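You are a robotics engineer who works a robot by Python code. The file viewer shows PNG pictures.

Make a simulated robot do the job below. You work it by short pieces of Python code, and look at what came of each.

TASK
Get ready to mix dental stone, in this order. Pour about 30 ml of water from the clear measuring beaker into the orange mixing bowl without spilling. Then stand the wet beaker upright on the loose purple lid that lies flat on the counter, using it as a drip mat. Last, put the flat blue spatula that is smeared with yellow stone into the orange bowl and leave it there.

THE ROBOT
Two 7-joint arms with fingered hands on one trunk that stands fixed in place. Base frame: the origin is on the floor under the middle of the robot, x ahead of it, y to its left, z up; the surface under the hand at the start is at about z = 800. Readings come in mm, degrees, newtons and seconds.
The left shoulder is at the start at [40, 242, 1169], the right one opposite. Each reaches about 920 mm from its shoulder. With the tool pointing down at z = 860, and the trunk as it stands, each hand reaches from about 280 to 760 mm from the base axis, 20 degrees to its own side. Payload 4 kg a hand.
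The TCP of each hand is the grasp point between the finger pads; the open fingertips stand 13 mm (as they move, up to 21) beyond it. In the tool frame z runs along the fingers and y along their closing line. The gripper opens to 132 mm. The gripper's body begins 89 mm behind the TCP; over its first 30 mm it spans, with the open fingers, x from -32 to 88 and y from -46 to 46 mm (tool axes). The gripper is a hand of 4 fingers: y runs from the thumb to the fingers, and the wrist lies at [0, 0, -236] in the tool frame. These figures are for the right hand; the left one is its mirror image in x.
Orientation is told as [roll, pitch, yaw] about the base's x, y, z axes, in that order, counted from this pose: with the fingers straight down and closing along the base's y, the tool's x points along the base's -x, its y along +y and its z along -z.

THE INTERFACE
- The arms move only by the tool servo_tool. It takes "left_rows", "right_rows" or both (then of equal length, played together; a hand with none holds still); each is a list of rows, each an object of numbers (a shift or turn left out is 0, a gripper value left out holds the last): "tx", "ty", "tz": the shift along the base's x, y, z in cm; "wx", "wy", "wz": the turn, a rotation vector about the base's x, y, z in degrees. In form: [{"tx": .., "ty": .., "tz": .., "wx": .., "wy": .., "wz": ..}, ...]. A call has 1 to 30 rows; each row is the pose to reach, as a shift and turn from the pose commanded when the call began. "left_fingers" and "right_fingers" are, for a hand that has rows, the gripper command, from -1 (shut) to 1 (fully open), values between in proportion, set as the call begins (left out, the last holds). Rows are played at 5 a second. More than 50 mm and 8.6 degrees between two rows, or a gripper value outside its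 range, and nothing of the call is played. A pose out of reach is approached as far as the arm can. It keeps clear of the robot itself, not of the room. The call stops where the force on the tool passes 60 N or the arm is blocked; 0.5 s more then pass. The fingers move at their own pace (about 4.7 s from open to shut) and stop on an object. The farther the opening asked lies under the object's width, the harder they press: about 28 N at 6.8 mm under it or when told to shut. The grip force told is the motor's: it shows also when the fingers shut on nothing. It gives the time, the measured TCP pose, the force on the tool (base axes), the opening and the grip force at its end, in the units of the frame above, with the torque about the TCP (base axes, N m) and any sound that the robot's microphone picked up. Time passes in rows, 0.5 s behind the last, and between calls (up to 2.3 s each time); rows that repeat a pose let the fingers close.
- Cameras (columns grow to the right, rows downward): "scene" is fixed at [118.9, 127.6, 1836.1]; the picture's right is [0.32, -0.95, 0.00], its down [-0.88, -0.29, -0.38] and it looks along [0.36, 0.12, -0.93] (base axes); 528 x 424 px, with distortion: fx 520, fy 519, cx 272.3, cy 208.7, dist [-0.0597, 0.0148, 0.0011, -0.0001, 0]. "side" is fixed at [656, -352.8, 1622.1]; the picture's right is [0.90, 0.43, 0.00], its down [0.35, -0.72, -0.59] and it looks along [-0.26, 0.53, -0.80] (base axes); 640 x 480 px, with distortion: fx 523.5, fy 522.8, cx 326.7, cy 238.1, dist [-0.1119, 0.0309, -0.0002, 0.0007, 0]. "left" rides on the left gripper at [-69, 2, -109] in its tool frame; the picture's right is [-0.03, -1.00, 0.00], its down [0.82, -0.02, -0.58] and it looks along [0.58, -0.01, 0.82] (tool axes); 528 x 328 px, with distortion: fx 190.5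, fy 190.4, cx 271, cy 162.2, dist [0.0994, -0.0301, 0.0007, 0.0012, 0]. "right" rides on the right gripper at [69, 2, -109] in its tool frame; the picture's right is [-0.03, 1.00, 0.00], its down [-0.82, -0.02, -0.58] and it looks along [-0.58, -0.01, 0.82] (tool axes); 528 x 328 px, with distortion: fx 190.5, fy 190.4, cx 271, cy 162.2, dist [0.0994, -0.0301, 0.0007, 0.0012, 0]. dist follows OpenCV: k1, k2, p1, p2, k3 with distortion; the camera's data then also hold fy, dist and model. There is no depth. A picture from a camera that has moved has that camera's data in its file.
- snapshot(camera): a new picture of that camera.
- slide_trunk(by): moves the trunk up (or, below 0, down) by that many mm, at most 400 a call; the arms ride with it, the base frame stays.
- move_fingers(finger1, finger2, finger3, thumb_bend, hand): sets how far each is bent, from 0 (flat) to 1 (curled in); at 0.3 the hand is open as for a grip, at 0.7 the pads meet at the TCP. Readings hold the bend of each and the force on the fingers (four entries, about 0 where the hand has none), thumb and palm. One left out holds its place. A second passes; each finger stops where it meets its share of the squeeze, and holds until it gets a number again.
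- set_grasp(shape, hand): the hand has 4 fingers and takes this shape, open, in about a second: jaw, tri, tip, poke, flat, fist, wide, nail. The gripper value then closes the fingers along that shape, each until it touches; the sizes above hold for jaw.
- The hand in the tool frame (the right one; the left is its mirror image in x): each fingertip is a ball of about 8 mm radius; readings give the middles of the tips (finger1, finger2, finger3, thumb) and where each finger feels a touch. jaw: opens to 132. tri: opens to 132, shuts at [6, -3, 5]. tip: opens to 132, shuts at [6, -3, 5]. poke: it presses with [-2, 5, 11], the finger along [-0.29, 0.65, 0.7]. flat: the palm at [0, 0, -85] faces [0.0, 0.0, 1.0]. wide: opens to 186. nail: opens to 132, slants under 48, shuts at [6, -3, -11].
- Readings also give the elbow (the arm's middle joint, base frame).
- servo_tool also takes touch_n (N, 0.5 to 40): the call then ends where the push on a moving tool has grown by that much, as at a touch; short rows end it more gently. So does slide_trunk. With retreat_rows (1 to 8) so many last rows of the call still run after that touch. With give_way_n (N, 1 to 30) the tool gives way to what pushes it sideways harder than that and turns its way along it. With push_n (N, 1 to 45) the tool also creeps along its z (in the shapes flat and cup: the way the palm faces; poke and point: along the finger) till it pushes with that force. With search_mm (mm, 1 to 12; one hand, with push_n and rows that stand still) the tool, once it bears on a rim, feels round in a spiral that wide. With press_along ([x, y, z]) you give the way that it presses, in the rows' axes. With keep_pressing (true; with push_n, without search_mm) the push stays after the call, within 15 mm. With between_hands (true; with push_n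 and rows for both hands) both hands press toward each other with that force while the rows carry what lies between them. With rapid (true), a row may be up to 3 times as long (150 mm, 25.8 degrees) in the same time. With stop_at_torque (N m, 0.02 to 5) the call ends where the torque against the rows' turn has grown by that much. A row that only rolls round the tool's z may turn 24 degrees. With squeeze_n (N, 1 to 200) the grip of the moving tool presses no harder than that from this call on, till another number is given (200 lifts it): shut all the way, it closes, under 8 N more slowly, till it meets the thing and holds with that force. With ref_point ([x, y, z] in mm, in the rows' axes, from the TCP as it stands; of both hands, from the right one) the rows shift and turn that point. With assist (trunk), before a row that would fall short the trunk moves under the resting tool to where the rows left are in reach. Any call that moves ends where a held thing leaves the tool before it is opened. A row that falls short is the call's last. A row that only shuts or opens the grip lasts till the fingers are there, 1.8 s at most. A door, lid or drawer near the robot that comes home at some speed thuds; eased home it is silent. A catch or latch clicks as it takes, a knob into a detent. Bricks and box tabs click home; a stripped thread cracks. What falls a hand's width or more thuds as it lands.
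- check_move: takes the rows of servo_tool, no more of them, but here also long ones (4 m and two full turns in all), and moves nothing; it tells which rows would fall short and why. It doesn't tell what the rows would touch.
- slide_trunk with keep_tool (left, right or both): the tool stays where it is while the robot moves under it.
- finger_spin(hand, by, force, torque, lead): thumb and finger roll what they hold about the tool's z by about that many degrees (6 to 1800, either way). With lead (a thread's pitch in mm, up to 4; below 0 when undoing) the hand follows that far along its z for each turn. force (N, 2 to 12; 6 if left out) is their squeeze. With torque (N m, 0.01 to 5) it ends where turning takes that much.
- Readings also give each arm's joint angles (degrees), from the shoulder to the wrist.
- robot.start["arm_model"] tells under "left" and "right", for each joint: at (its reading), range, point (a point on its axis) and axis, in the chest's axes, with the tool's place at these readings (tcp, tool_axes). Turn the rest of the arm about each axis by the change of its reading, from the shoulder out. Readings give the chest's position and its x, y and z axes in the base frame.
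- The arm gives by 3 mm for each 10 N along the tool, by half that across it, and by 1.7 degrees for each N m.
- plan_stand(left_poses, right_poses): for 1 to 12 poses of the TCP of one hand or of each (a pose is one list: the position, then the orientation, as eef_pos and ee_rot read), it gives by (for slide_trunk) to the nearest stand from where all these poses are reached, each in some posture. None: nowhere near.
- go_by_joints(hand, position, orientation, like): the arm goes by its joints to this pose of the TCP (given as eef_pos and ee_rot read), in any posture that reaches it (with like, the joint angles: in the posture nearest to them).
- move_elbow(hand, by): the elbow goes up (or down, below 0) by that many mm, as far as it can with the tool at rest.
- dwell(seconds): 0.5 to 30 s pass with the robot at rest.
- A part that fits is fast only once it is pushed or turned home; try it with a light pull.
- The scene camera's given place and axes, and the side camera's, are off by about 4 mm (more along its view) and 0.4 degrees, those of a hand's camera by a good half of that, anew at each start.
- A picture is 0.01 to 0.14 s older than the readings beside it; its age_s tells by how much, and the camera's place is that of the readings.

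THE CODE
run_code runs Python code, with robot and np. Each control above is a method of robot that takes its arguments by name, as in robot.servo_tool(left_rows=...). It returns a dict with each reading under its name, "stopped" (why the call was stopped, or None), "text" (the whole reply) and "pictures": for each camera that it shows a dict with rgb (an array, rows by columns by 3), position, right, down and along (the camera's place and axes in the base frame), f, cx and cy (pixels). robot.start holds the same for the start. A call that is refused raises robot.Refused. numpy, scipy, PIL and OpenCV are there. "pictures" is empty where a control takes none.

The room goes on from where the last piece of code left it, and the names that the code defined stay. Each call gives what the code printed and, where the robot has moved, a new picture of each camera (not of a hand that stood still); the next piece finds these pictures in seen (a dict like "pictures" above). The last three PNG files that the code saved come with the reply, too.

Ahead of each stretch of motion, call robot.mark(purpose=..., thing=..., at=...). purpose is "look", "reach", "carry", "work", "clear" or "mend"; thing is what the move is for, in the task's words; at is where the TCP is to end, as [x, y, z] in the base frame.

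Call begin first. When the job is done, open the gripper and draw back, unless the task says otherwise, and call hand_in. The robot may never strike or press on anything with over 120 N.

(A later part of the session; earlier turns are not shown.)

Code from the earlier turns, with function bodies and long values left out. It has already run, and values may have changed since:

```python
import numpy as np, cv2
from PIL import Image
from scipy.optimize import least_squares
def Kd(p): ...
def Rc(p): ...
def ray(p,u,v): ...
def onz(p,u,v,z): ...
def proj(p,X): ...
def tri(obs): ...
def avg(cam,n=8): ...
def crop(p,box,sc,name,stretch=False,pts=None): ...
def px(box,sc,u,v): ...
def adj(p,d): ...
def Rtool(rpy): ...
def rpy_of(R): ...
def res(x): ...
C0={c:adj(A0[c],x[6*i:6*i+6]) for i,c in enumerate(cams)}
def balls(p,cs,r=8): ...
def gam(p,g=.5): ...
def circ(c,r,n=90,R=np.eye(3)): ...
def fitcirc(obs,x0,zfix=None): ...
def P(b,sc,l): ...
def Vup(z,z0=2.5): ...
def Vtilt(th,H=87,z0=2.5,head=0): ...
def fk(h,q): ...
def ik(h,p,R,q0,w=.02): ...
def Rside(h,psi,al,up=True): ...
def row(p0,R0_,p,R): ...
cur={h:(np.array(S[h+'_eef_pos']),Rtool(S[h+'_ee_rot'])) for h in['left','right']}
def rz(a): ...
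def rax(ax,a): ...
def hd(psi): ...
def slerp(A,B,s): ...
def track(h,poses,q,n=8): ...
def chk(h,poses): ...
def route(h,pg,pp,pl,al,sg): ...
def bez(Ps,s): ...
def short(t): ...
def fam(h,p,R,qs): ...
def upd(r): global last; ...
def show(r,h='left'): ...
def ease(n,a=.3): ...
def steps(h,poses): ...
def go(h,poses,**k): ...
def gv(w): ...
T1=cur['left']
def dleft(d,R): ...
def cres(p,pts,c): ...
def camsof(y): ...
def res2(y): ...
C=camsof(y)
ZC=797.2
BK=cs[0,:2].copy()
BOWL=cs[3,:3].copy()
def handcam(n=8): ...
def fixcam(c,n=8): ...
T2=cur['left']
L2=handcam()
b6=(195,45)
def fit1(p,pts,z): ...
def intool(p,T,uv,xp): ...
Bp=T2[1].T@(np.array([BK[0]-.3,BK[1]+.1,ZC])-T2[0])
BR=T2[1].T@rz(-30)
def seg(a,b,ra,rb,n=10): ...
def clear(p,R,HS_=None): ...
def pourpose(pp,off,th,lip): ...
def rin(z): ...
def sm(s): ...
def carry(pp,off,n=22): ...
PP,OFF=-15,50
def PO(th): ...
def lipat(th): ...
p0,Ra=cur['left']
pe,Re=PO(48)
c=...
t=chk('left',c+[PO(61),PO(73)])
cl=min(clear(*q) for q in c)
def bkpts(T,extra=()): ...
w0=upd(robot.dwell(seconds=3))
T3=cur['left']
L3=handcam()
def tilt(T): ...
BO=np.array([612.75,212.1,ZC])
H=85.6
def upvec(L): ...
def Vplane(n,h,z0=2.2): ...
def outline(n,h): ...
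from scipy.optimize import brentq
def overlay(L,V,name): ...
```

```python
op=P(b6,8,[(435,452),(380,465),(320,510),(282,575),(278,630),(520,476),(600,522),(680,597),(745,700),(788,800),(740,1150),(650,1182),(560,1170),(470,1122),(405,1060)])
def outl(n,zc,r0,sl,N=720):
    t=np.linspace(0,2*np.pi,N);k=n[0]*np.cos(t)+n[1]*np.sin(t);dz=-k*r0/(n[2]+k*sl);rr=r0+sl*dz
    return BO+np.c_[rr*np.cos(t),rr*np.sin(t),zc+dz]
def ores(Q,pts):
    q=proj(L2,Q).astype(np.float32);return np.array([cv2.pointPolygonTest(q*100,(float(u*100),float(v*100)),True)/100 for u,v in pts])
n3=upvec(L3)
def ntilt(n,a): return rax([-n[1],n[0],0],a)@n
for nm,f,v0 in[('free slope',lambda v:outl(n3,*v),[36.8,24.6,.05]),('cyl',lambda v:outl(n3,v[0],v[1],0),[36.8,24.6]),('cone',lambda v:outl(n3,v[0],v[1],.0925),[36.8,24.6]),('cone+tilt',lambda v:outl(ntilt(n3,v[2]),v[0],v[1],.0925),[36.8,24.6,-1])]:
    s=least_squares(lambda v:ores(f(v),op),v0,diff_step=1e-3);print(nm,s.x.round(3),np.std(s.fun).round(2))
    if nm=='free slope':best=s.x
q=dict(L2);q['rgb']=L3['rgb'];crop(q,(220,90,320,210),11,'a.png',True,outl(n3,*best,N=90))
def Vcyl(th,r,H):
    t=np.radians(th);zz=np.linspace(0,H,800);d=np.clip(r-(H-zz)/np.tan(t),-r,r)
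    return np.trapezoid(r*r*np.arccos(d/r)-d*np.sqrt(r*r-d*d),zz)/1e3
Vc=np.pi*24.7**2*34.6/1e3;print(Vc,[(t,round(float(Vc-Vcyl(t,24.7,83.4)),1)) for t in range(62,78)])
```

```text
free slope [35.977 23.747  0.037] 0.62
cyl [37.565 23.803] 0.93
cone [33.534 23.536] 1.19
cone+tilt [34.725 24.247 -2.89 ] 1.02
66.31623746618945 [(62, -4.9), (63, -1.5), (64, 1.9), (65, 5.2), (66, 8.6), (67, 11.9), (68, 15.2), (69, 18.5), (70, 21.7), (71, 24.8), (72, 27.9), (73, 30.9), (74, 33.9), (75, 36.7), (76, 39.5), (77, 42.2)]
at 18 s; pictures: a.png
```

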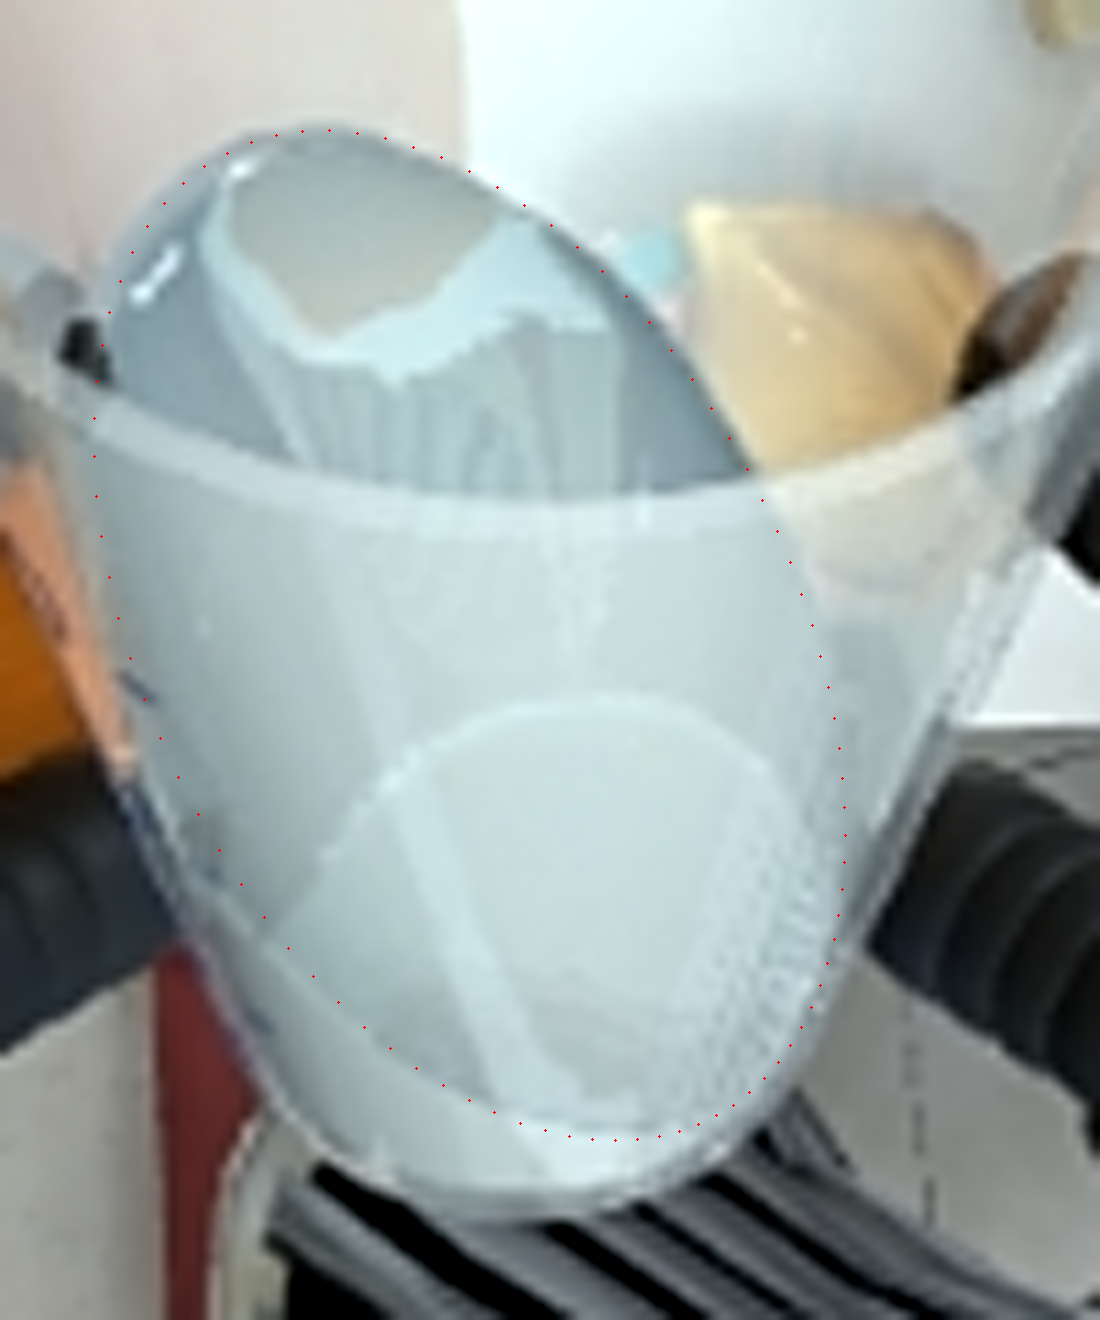

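```python
BOWL=np.array([412.8,507.3,883.4])
SC3=fixcam('scene')
ths=[49,51,53.5,56,58.2,60,61.2]+list(np.linspace(62,69.5,12))+[69.85,70]
r=go('left',[PO(t) for t in ths]);Lmid=r['pictures'].get('left')
if Lmid is not None: crop(Lmid,(60,0,360,220),4,'c.png')
w1=upd(robot.dwell(seconds=3));show(w1)
T4=cur['left'];L4=handcam();print(tilt(T4))
crop(L4,(60,0,360,220),5,'a.png',True)
overlay(L4,29.3,'b.png')
```

```text
t: 22.7
left_eef_pos: [362.3, 478.3, 931.7]
left_ee_rot: [-46.8, -6.1, 19.6]
left_ft_force: [-0.7, 1.3, -0.6]
left_wrist_torque: [-0.02, -0.01, 0.01]
left_width: 48.1
left_gripper_force: 10.0
left_shape: jaw
left_bend: [0.55, 0.57, 0.57, 0.55]
left_finger forces: [9.1, 9.6, 8.3, 0.1, 9.8, 0.0]
left_fingertips: [[-18.4, 32.5, 5.3], [17.2, 30.5, 5.8], [17.1, -29.4, 5.2], [-18.4, -32.3, 5.3]]
left_touch: [[-17.3, 28.4, 3.5], [17.5, 25.0, 5.5], [16.8, -23.8, 5.2], [-19.0, -26.6, 3.2]]
left_joint angles: [-43.9, 66.7, 51.9, 103.7, -60.2, 78.4, -80.6]
left_elbow: [-35.9, 578.9, 1080.0]
left joints allow a turn about the tool's z of: [100.0, -260.0]
trunk travel left (down, up): [-396.0, 359.0]
chest position: [20.6, -0.2, 1169.6]
chest axes: [[0.997, 0.0, -0.0776], [0.0, 1.0, -0.0002], [0.0776, 0.0002, 0.997]]
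t: 25.9
left_eef_pos: [362.2, 478.4, 931.7]
left_ee_rot: [-46.8, -6.1, 19.6]
left_ft_force: [0.3, 0.6, -0.7]
left_mean force: [-0.07, -0.04, -0.55]
left_wrist_torque: [-0.01, 0.01, 0.0]
left_width: 48.1
left_gripper_force: 10.0
left_shape: jaw
left_bend: [0.55, 0.57, 0.57, 0.55]
left_finger forces: [8.9, 9.7, 8.3, 0.0, 9.7, 0.0]
left_fingertips: [[-18.4, 32.5, 5.3], [17.2, 30.5, 5.8], [17.1, -29.4, 5.2], [-18.4, -32.3, 5.3]]
left_touch: [[-17.2, 28.0, 3.5], [17.2, 24.8, 5.2], [16.6, -23.2, 5.8], [-19.6, -27.6, 3.7]]
left_joint angles: [-43.9, 66.7, 52.0, 103.8, -60.2, 78.4, -80.6]
left_elbow: [-35.9, 578.9, 1080.0]
trunk travel left (down, up): [-396.0, 359.0]
chest position: [20.6, -0.3, 1169.6]
chest axes: [[0.997, 0.0, -0.0776], [0.0, 1.0, -0.0001], [0.0776, 0.0001, 0.997]]
70.54349697203368
tilt by camera 70.58300712094369
at 26 s; pictures: scene, left, side, a.png, b.png
```

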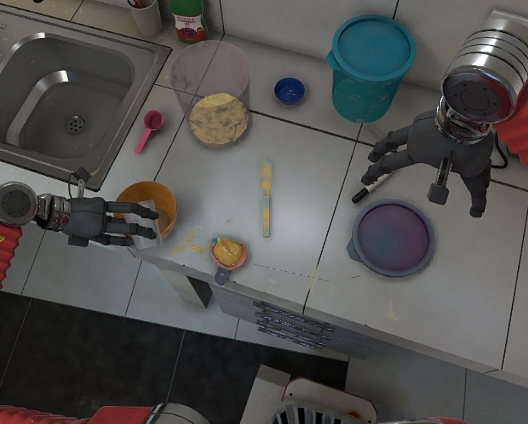

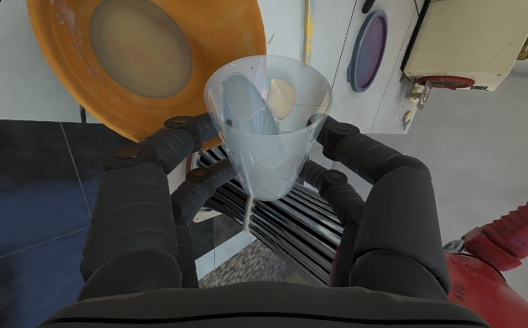

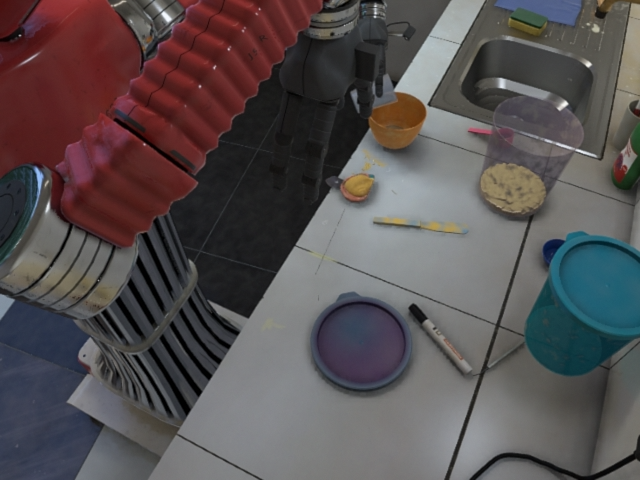

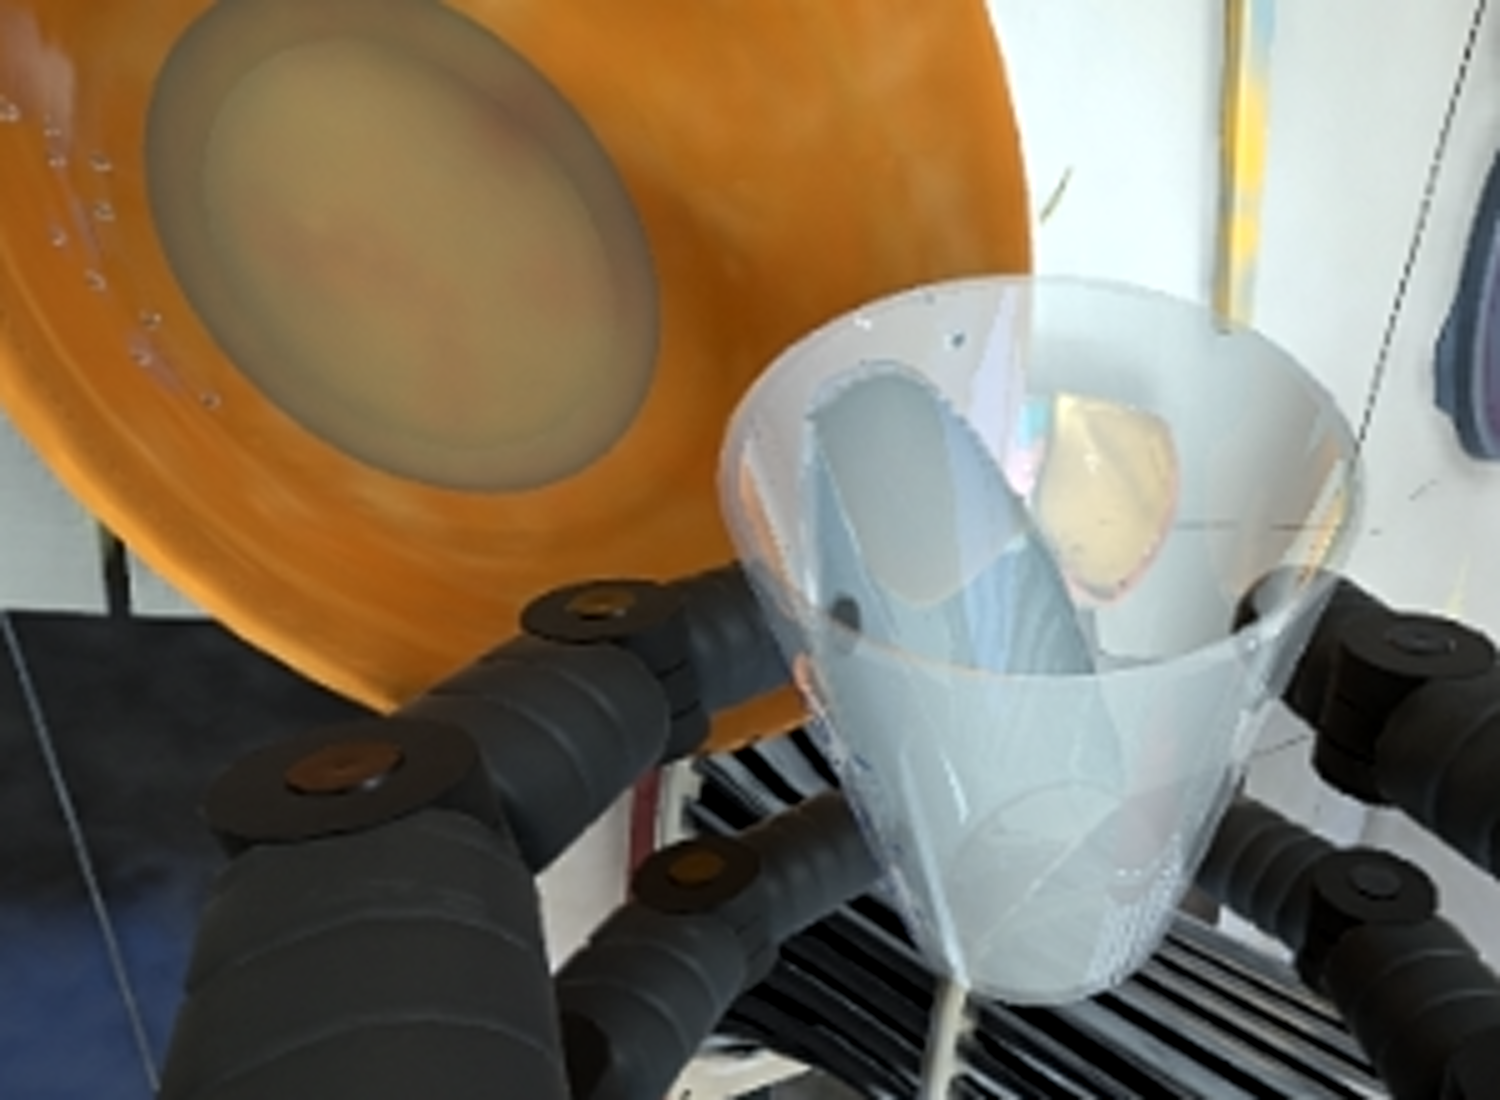

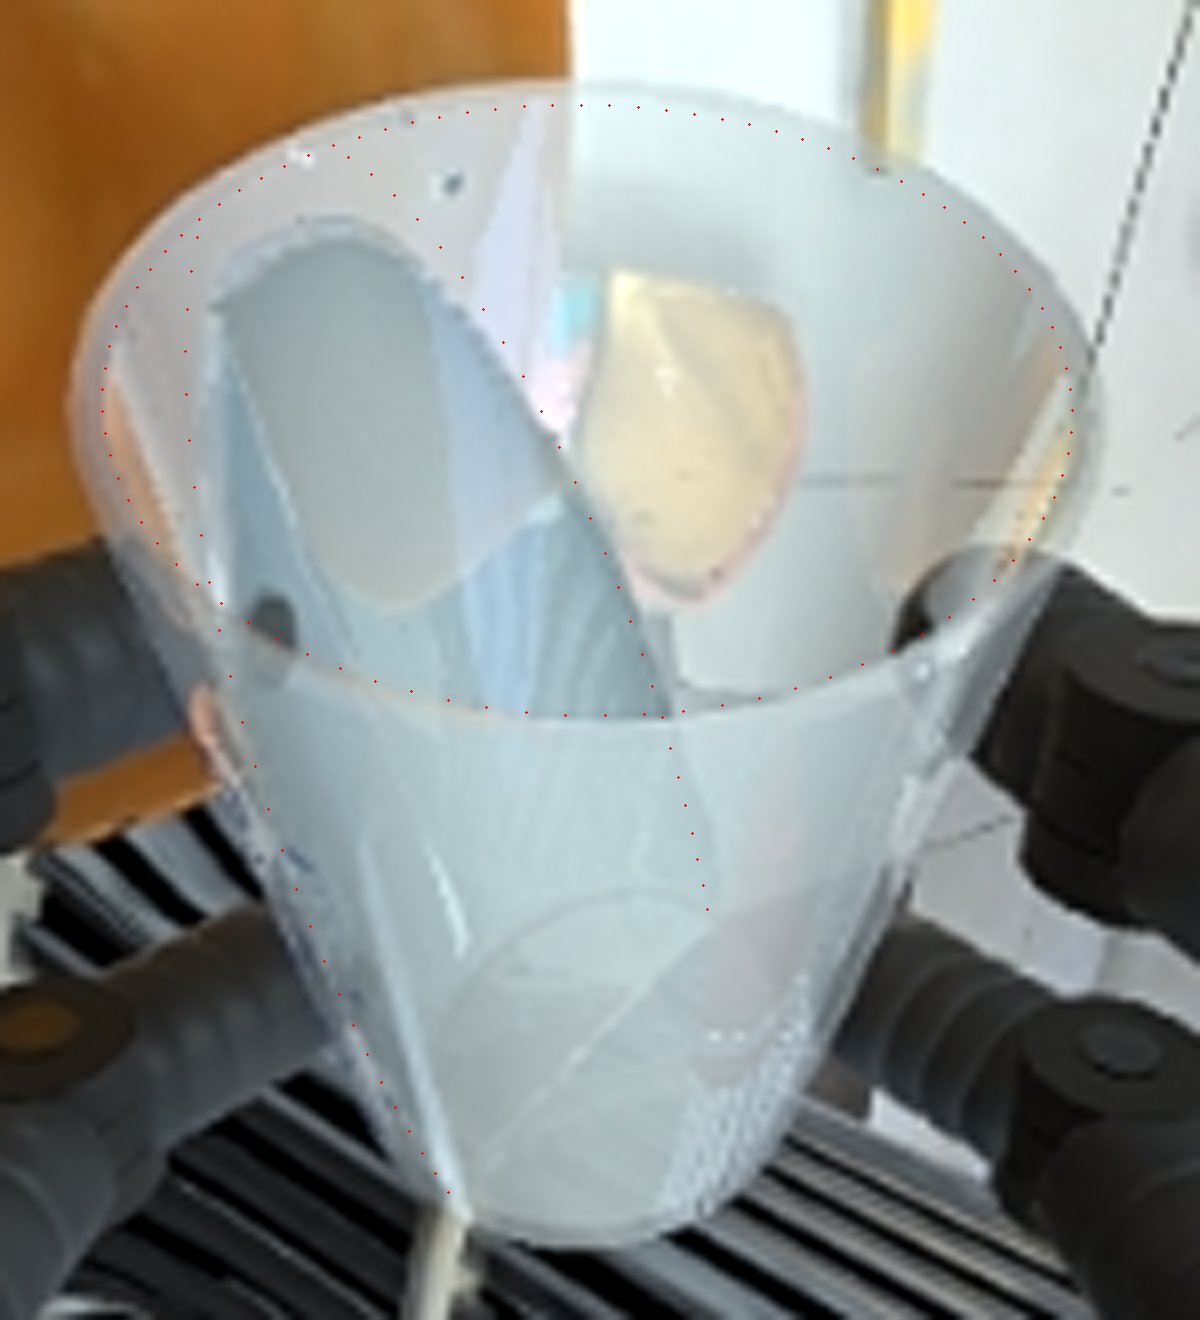

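```python
n4=upvec(L4)
for uv in [(480,1165),(570,1063),(650,983),(710,930)]:
    Q=onz(L2,*px(b6,8,*uv),ZC+2.2)-BO;h=Q@n4;print('floor edge',Q.round(1),round(h,2),round(Vplane(n4,h),1))
print('lip h',n4[2]*H-np.hypot(*n4[:2])*rin(H))
b7=(60,0)
wp=P(b7,5,[(215,5),(165,65),(146,150),(160,260),(215,360),(300,437),(400,482),(490,493),(580,475),(640,415),(660,320),(645,240),(600,150),(530,68),(450,8)])
fp=P(b7,5,[(330,37),(260,60),(218,115),(205,190),(225,280),(285,365),(360,422),(470,450),(560,428),(612,350),(598,235)])
crop(L4,(0,0,300,180),6,'a.png',True,circ(BOWL,63.9))
def fitc(p,pts,z,c0):
    s=least_squares(lambda c:cres(p,pts,np.array([c[0],c[1],z,c[2]])),c0);return s.x.round(2),np.std(s.fun).round(2)
print(L4['position'])
for z in(804,808,812): print('water',z,fitc(L4,wp,z,[413,507,38]))
for z in(800,802,804): print('floor',z,fitc(L4,fp,z,[413,507,30]))
crop(L3,(60,0,280,180),8,'b.png',True)
SC4=fixcam('scene');SD4=fixcam('side')
crop(SC4,(100,170,190,260),12,'c.png',True)
```

```text
floor edge [-6.8 15.6  2.2] 1.73 29.9
floor edge [-0.8  1.9  2.2] 0.86 27.1
floor edge [  3.8 -10.8   2.2] 0.84 27.0
floor edge [  6.6 -20.4   2.2] 1.39 28.8
lip h 0.9988224513632318
[ 392.78965678  571.78115289 1015.30333969]
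water 804 (array([412.83, 504.24,  37.09]), np.float64(0.61))
water 808 (array([412.45, 505.52,  36.39]), np.float64(0.61))
water 812 (array([412.07, 506.8 ,  35.69]), np.float64(0.61))
floor 800 (array([413.41, 504.22,  30.  ]), np.float64(0.4))
floor 802 (array([413.22, 504.84,  29.73]), np.float64(0.4))
floor 804 (array([413.02, 505.47,  29.45]), np.float64(0.4))
at 26 s; pictures: a.png, b.png, c.png
```

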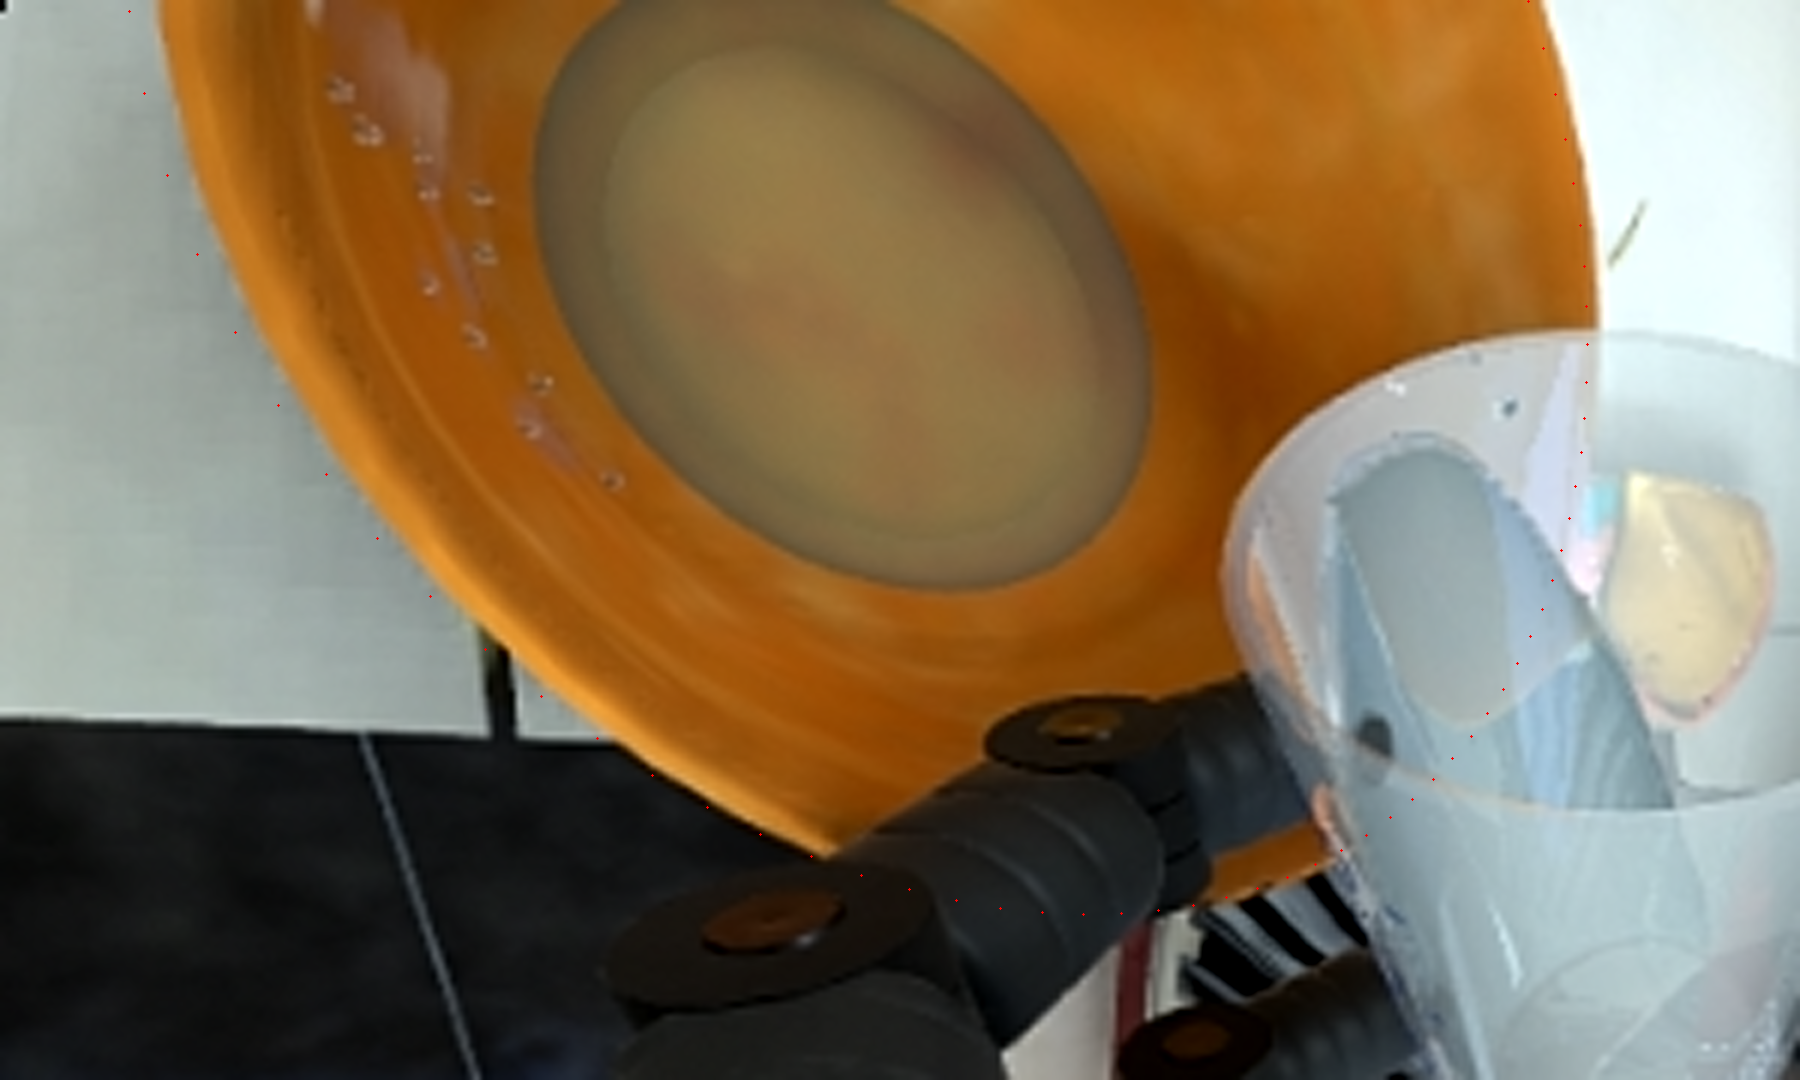

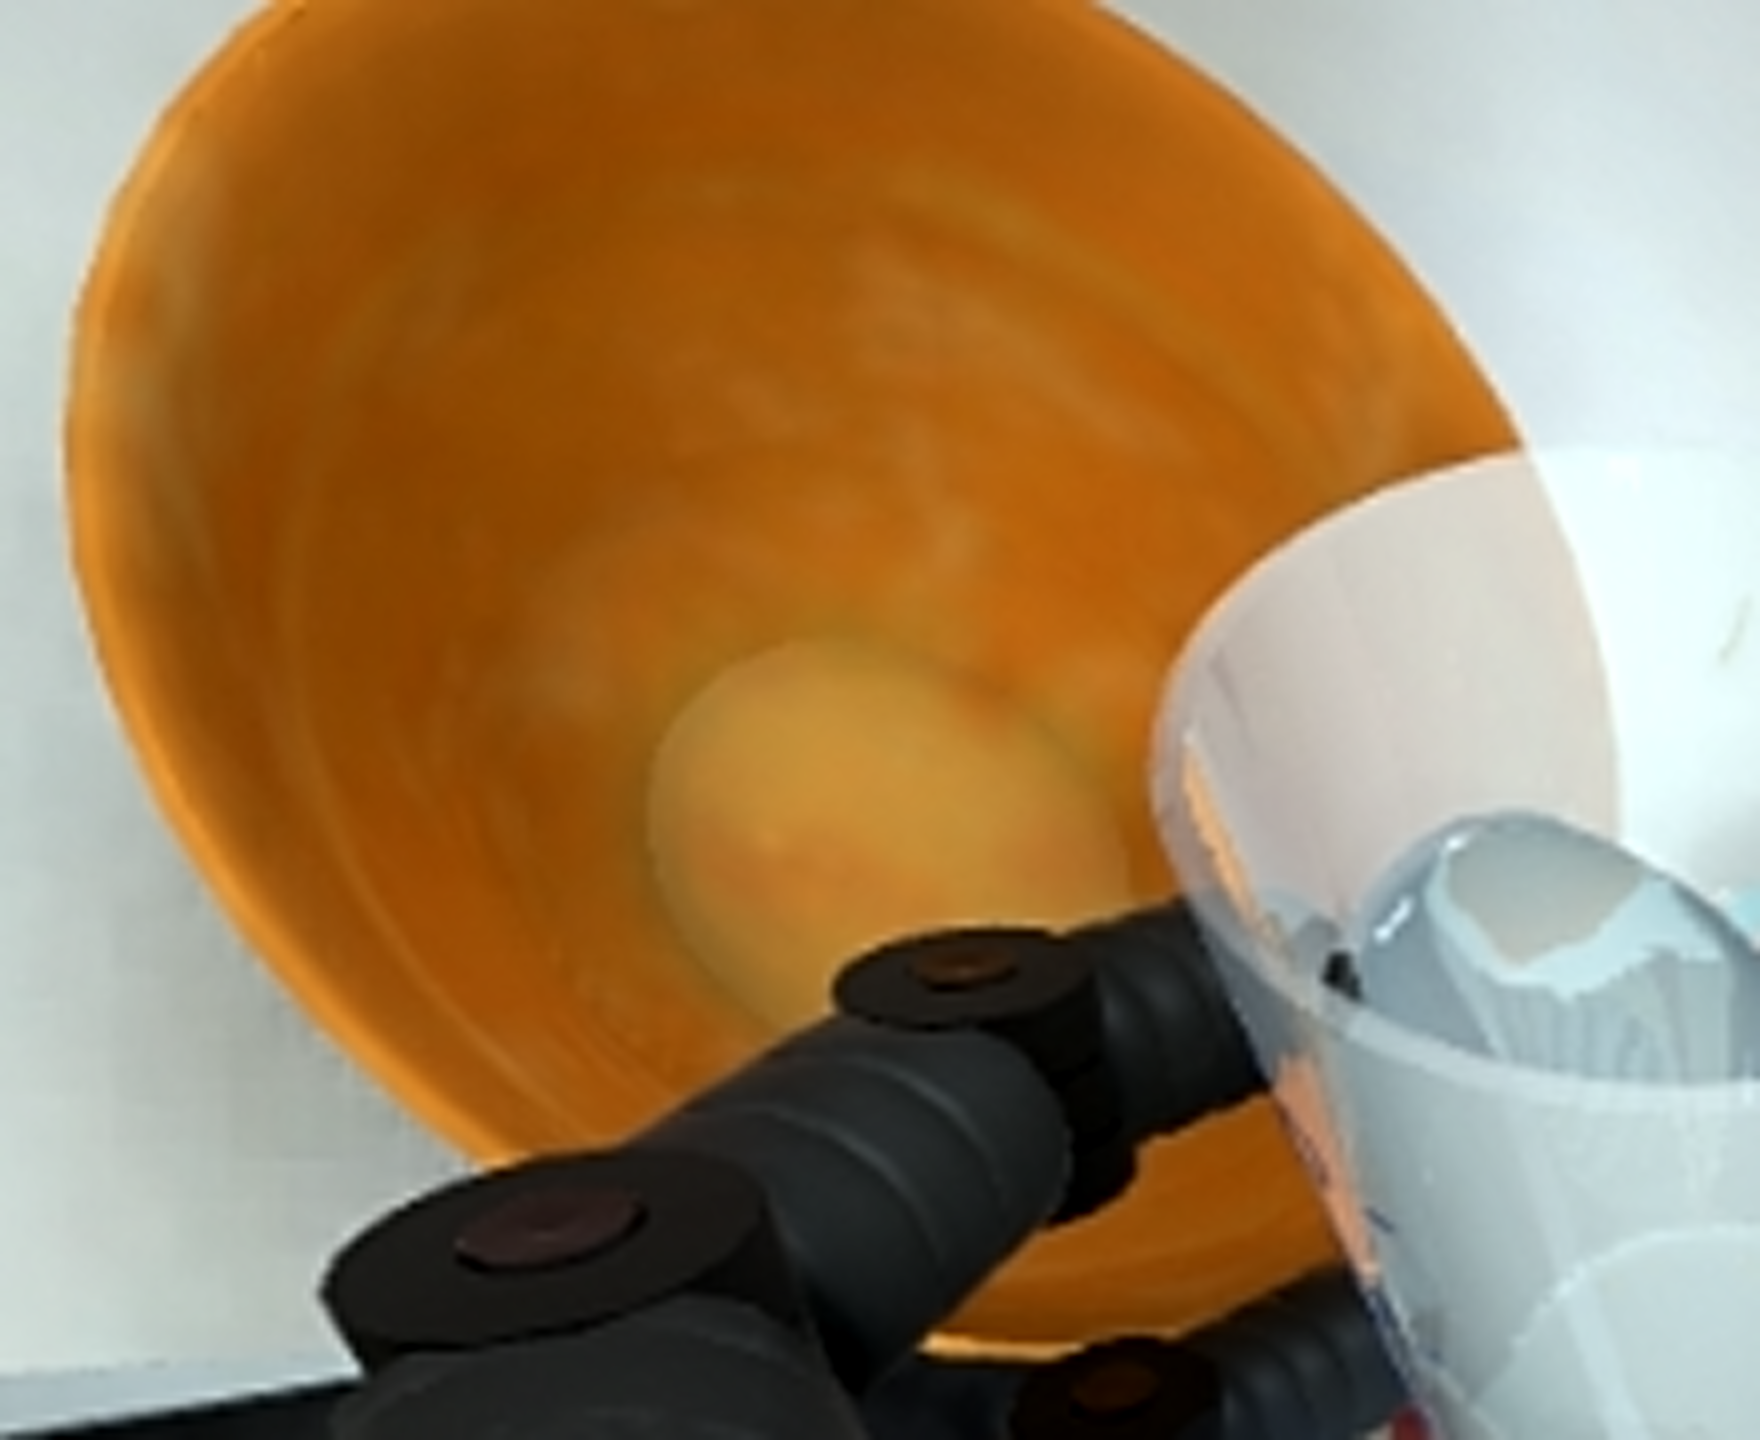

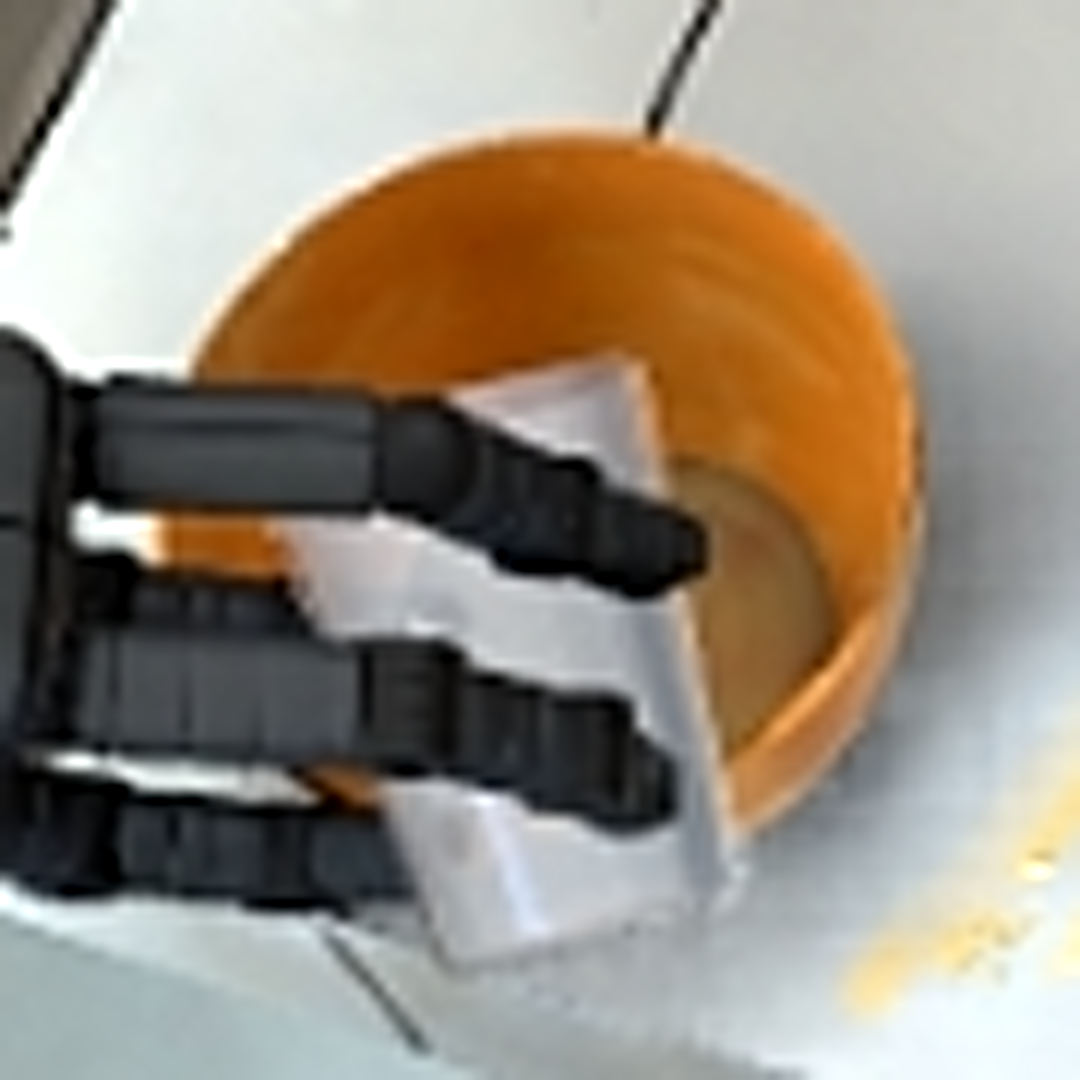

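```python
from scipy.ndimage import map_coordinates, gaussian_filter1d
def edges(p,c,w,angs=None,mask=None,thr=0):
    im=np.asarray(p['rgb'],float);out=[]
    for a in (np.arange(0,360,3) if angs is None else angs):
        rr=np.linspace(c[3]-w,c[3]+w,61);Q=np.array(c[:3])+rr[:,None]*hd(a)
        if ((Q-p['position'])@Rc(p).T)[:,2].min()/np.linalg.norm(Q[0]-p['position'])<.45: continue
        q=proj(p,Q)
        if q.min()<1 or q[:,0].max()>im.shape[1]-2 or q[:,1].max()>im.shape[0]-2: continue
        if mask and not all(mask(*t) for t in q[::10]): continue
        v=np.stack([map_coordinates(im[...,k],[q[:,1],q[:,0]],order=3) for k in range(3)],1)
        g=np.linalg.norm(gaussian_filter1d(v,3,axis=0,order=1),axis=1);i=g.argmax()
        if 4<i<56 and g[i]>thr: out.append(q[i])
    return np.array(out)
def fitr(p,pts,z,c0):
    s=least_squares(lambda c:cres(p,pts,np.array([c[0],c[1],z,c[2]])),c0,loss='cauchy',f_scale=.4);return s.x.round(2),np.median(abs(s.fun)).round(2),len(pts)
m=lambda u,v: not((u>200 and v>52) or (v>112 and u>160) or (v>138 and u>95))
e3r=edges(L3,[412.4,506,883.4,63.9],2.5,mask=m);e3f=edges(L3,[412.4,506,803,29.8],3,mask=m)
e4r=edges(L4,[412.8,506.3,883.4,63.9],2.5,mask=m);e4w=edges(L4,[412.45,505.5,808,36.4],2.5,mask=m);e4f=edges(L4,[413,505.4,804,29.5],2.5,mask=m)
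for z in(882,883.4,885):print('rim',z,fitr(L3,e3r,z,[412,506,64]),fitr(L4,e4r,z,[412,506,64]))
for z in(799,801,803,805):print('floor',z,fitr(L3,e3f,z,[412,506,30]),fitr(L4,e4f,z,[412,506,30]))
for z in(806,809,812):print('water',z,fitr(L4,e4w,z,[412,506,36]))
print(L3['position'])
def draw(p,box,sc,name,uv):
    crop(p,box,sc,name,True);a=np.array(Image.open(name))
    for q in uv: cv2.circle(a,(int((q[0]-box[0]+.5)*sc),int((q[1]-box[1]+.5)*sc)),2,(0,0,255),-1)
    Image.fromarray(a).save(name)
draw(L4,(0,0,300,180),5,'a.png',np.vstack([e4r,e4w,e4f]))
draw(L3,(40,0,300,180),5,'b.png',np.vstack([e3r,e3f]))
crop(C0['side'],(360,85,435,160),14,'c.png',False,np.vstack([circ([413.1,508.3,z],rr) for z,rr in[(883.4,63.7),(797.2,31),(810,40)]]))
```

```text
rim 882 (array([412.49, 505.68,  64.38]), np.float64(0.09), 36) (array([413.02, 504.66,  65.14]), np.float64(0.12), 27)
rim 883.4 (array([412.03, 506.04,  63.82]), np.float64(0.09), 36) (array([412.81, 505.36,  64.46]), np.float64(0.12), 27)
rim 885 (array([411.51, 506.45,  63.18]), np.float64(0.09), 36) (array([412.56, 506.17,  63.68]), np.float64(0.12), 27)
floor 799 (array([413.05, 505.45,  29.38]), np.float64(0.14), 68) (array([413.83, 503.92,  29.74]), np.float64(0.33), 119)
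floor 801 (array([412.62, 505.79,  29.13]), np.float64(0.14), 68) (array([413.64, 504.55,  29.46]), np.float64(0.33), 119)
floor 803 (array([412.18, 506.13,  28.89]), np.float64(0.14), 68) (array([413.44, 505.18,  29.19]), np.float64(0.33), 119)
floor 805 (array([411.75, 506.47,  28.65]), np.float64(0.14), 68) (array([413.25, 505.8 ,  28.91]), np.float64(0.33), 119)
water 806 (array([413.49, 504.68,  36.7 ]), np.float64(0.08), 99)
water 809 (array([413.19, 505.64,  36.17]), np.float64(0.08), 99)
water 812 (array([412.89, 506.6 ,  35.65]), np.float64(0.08), 99)
[ 360.32454872  547.01833754 1042.12824819]
at 26 s; pictures: a.png, b.png, c.png
```

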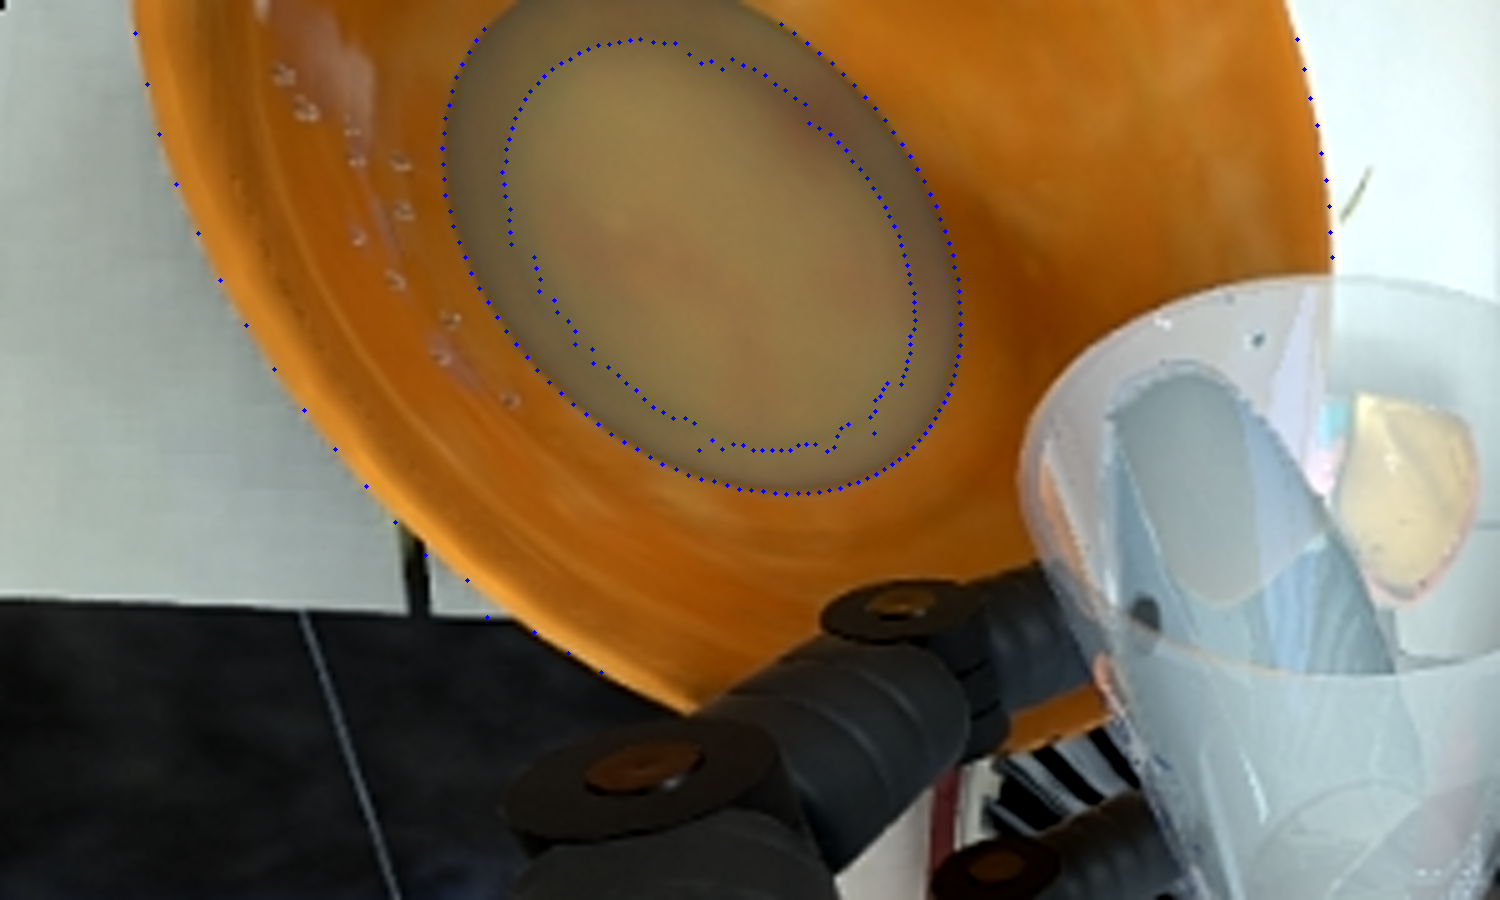

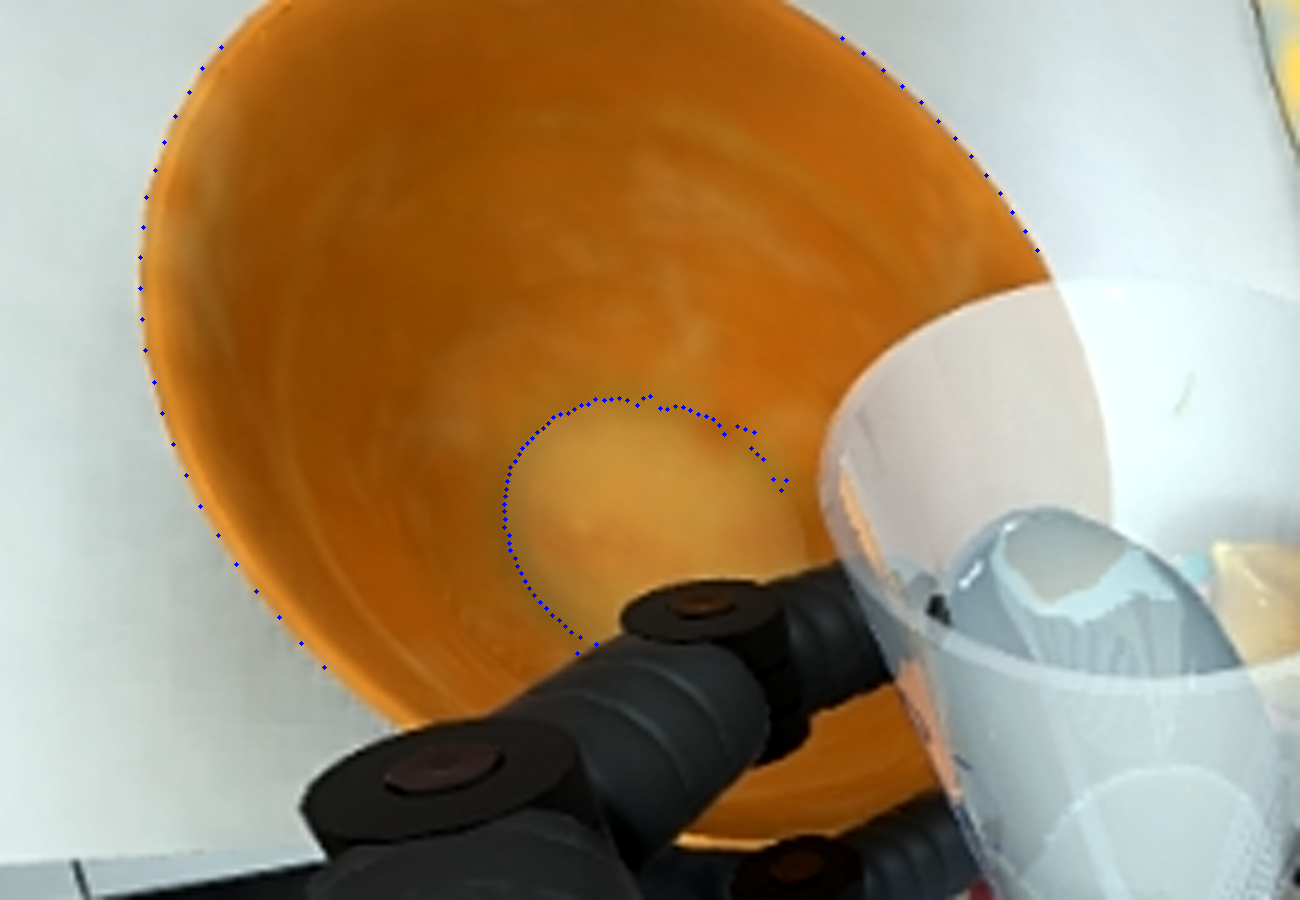

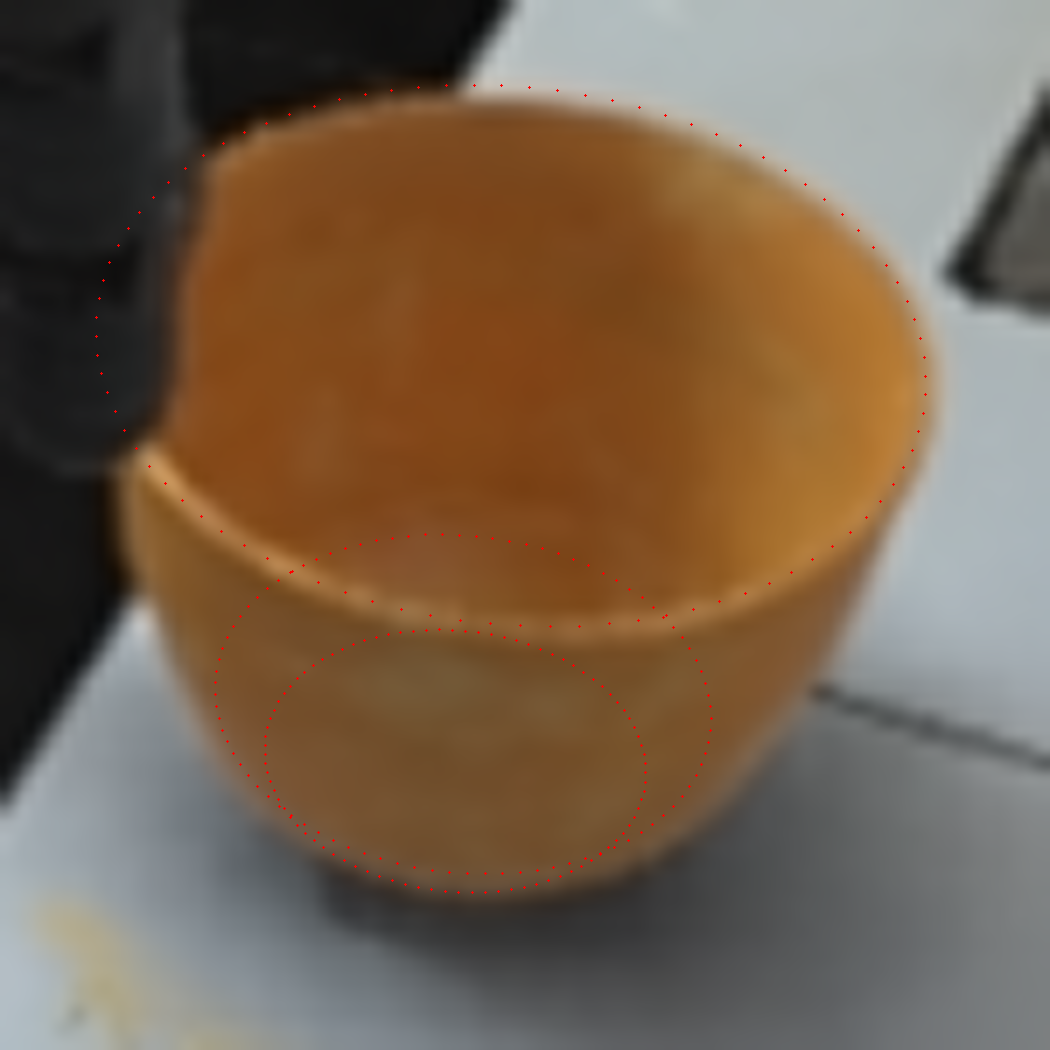

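```python
ms=lambda u,v: (u>100+700/12 and v<170+640/12) or (u>100+675/12 and v<170+490/12)
es_w=edges(SC4,[413,507.5,809,36],5,mask=ms);es_f=edges(C['scene'],[413,507.5,802,29],5,angs=np.arange(-30,130,3));es_r=edges(C['scene'],[413,508,883.4,64],5,angs=np.arange(-20,130,3))
def fitxy(p,pts,z,r):
    s=least_squares(lambda c:cres(p,pts,np.array([c[0],c[1],z,r])),[413,507],loss='cauchy',f_scale=.3);return s.x
def fitz(p,pts,c,r):
    s=least_squares(lambda z:cres(p,pts,np.array([c[0],c[1],z[0],r])),[805],loss='cauchy',f_scale=.3);return s.x.round(2),np.median(abs(s.fun)).round(2),len(pts)
cc=fitxy(C['scene'],es_r,883.4,63.8);print(cc,fitr(C['scene'],es_r,883.4,[413,507,64]))
print('floor z',fitz(C['scene'],es_f,cc,28.9),'water z',fitz(SC4,es_w,cc,35.9))
# outer profile by space carving
def orange(p):
    a=np.asarray(p['rgb'],float);return (a[...,0]-a[...,2])/(a.sum(2)+10)
for nm,p in[('side',C['side']),('right',C['right'])]:
    o=orange(p);prof=[]
    for z in(797.5,800,803,806,810,815,820,830,840,850,860,870,880):
        for rr in np.arange(20,70,.25):
            q=proj(p,circ([413,507,z],rr,180));k=(q[:,0]<o.shape[1]-2)&(q[:,1]>1)&((q[:,1]>122) if nm=='side' else True)
            if k.any() and map_coordinates(o,[q[k,1],q[k,0]],order=1).min()<.13:break
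        prof.append((z,float(rr)))
    print(nm,prof)
draw(SC4,(100,170,190,260),11,'a.png',es_w);draw(C['scene'],(100,170,190,260),11,'b.png',np.vstack([es_f,es_r]))
# unwrap the beaker's labels
def unwrap(p,o,a0=50,a1=135):
    A,Z=np.meshgrid(np.radians(np.linspace(a0,a1,400)),np.linspace(80,10,700));R=rin(Z)+2.1
    q=proj(p,(o+np.stack([R*np.cos(A),R*np.sin(A),Z],-1)).reshape(-1,3)).reshape(700,400,2).astype(np.float32)
    a=cv2.remap(np.asarray(p['rgb'],np.float32),q[...,0],q[...,1],cv2.INTER_LANCZOS4);lo,hi=np.percentile(a,[1,99]);return np.clip((a-lo)/(hi-lo)*255,0,255).astype(np.uint8)
o=np.array([*BK,ZC]);Image.fromarray(np.hstack([unwrap(C['side'],o),unwrap(C['right'],o),unwrap(C['L1'],o),unwrap(C['scene'],o)])).save('c.png')
```

```text
[413.4771386 508.2944959] (array([414.06, 509.6 ,  62.61]), np.float64(0.09), 50)
floor z (array([803.04]), np.float64(0.27), 54) water z (array([807.52]), np.float64(0.11), 28)
side [(797.5, 28.5), (800, 31.25), (803, 34.0), (806, 36.5), (810, 39.75), (815, 43.25), (820, 45.5), (830, 49.5), (840, 53.25), (850, 56.75), (860, 58.75), (870, 60.75), (880, 63.5)]
right [(797.5, 30.25), (800, 32.25), (803, 34.5), (806, 37.0), (810, 40.25), (815, 43.5), (820, 46.75), (830, 50.25), (840, 54.25), (850, 57.25), (860, 59.0), (870, 61.0), (880, 63.0)]
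at 26 s; pictures: a.png, b.png, c.png
```

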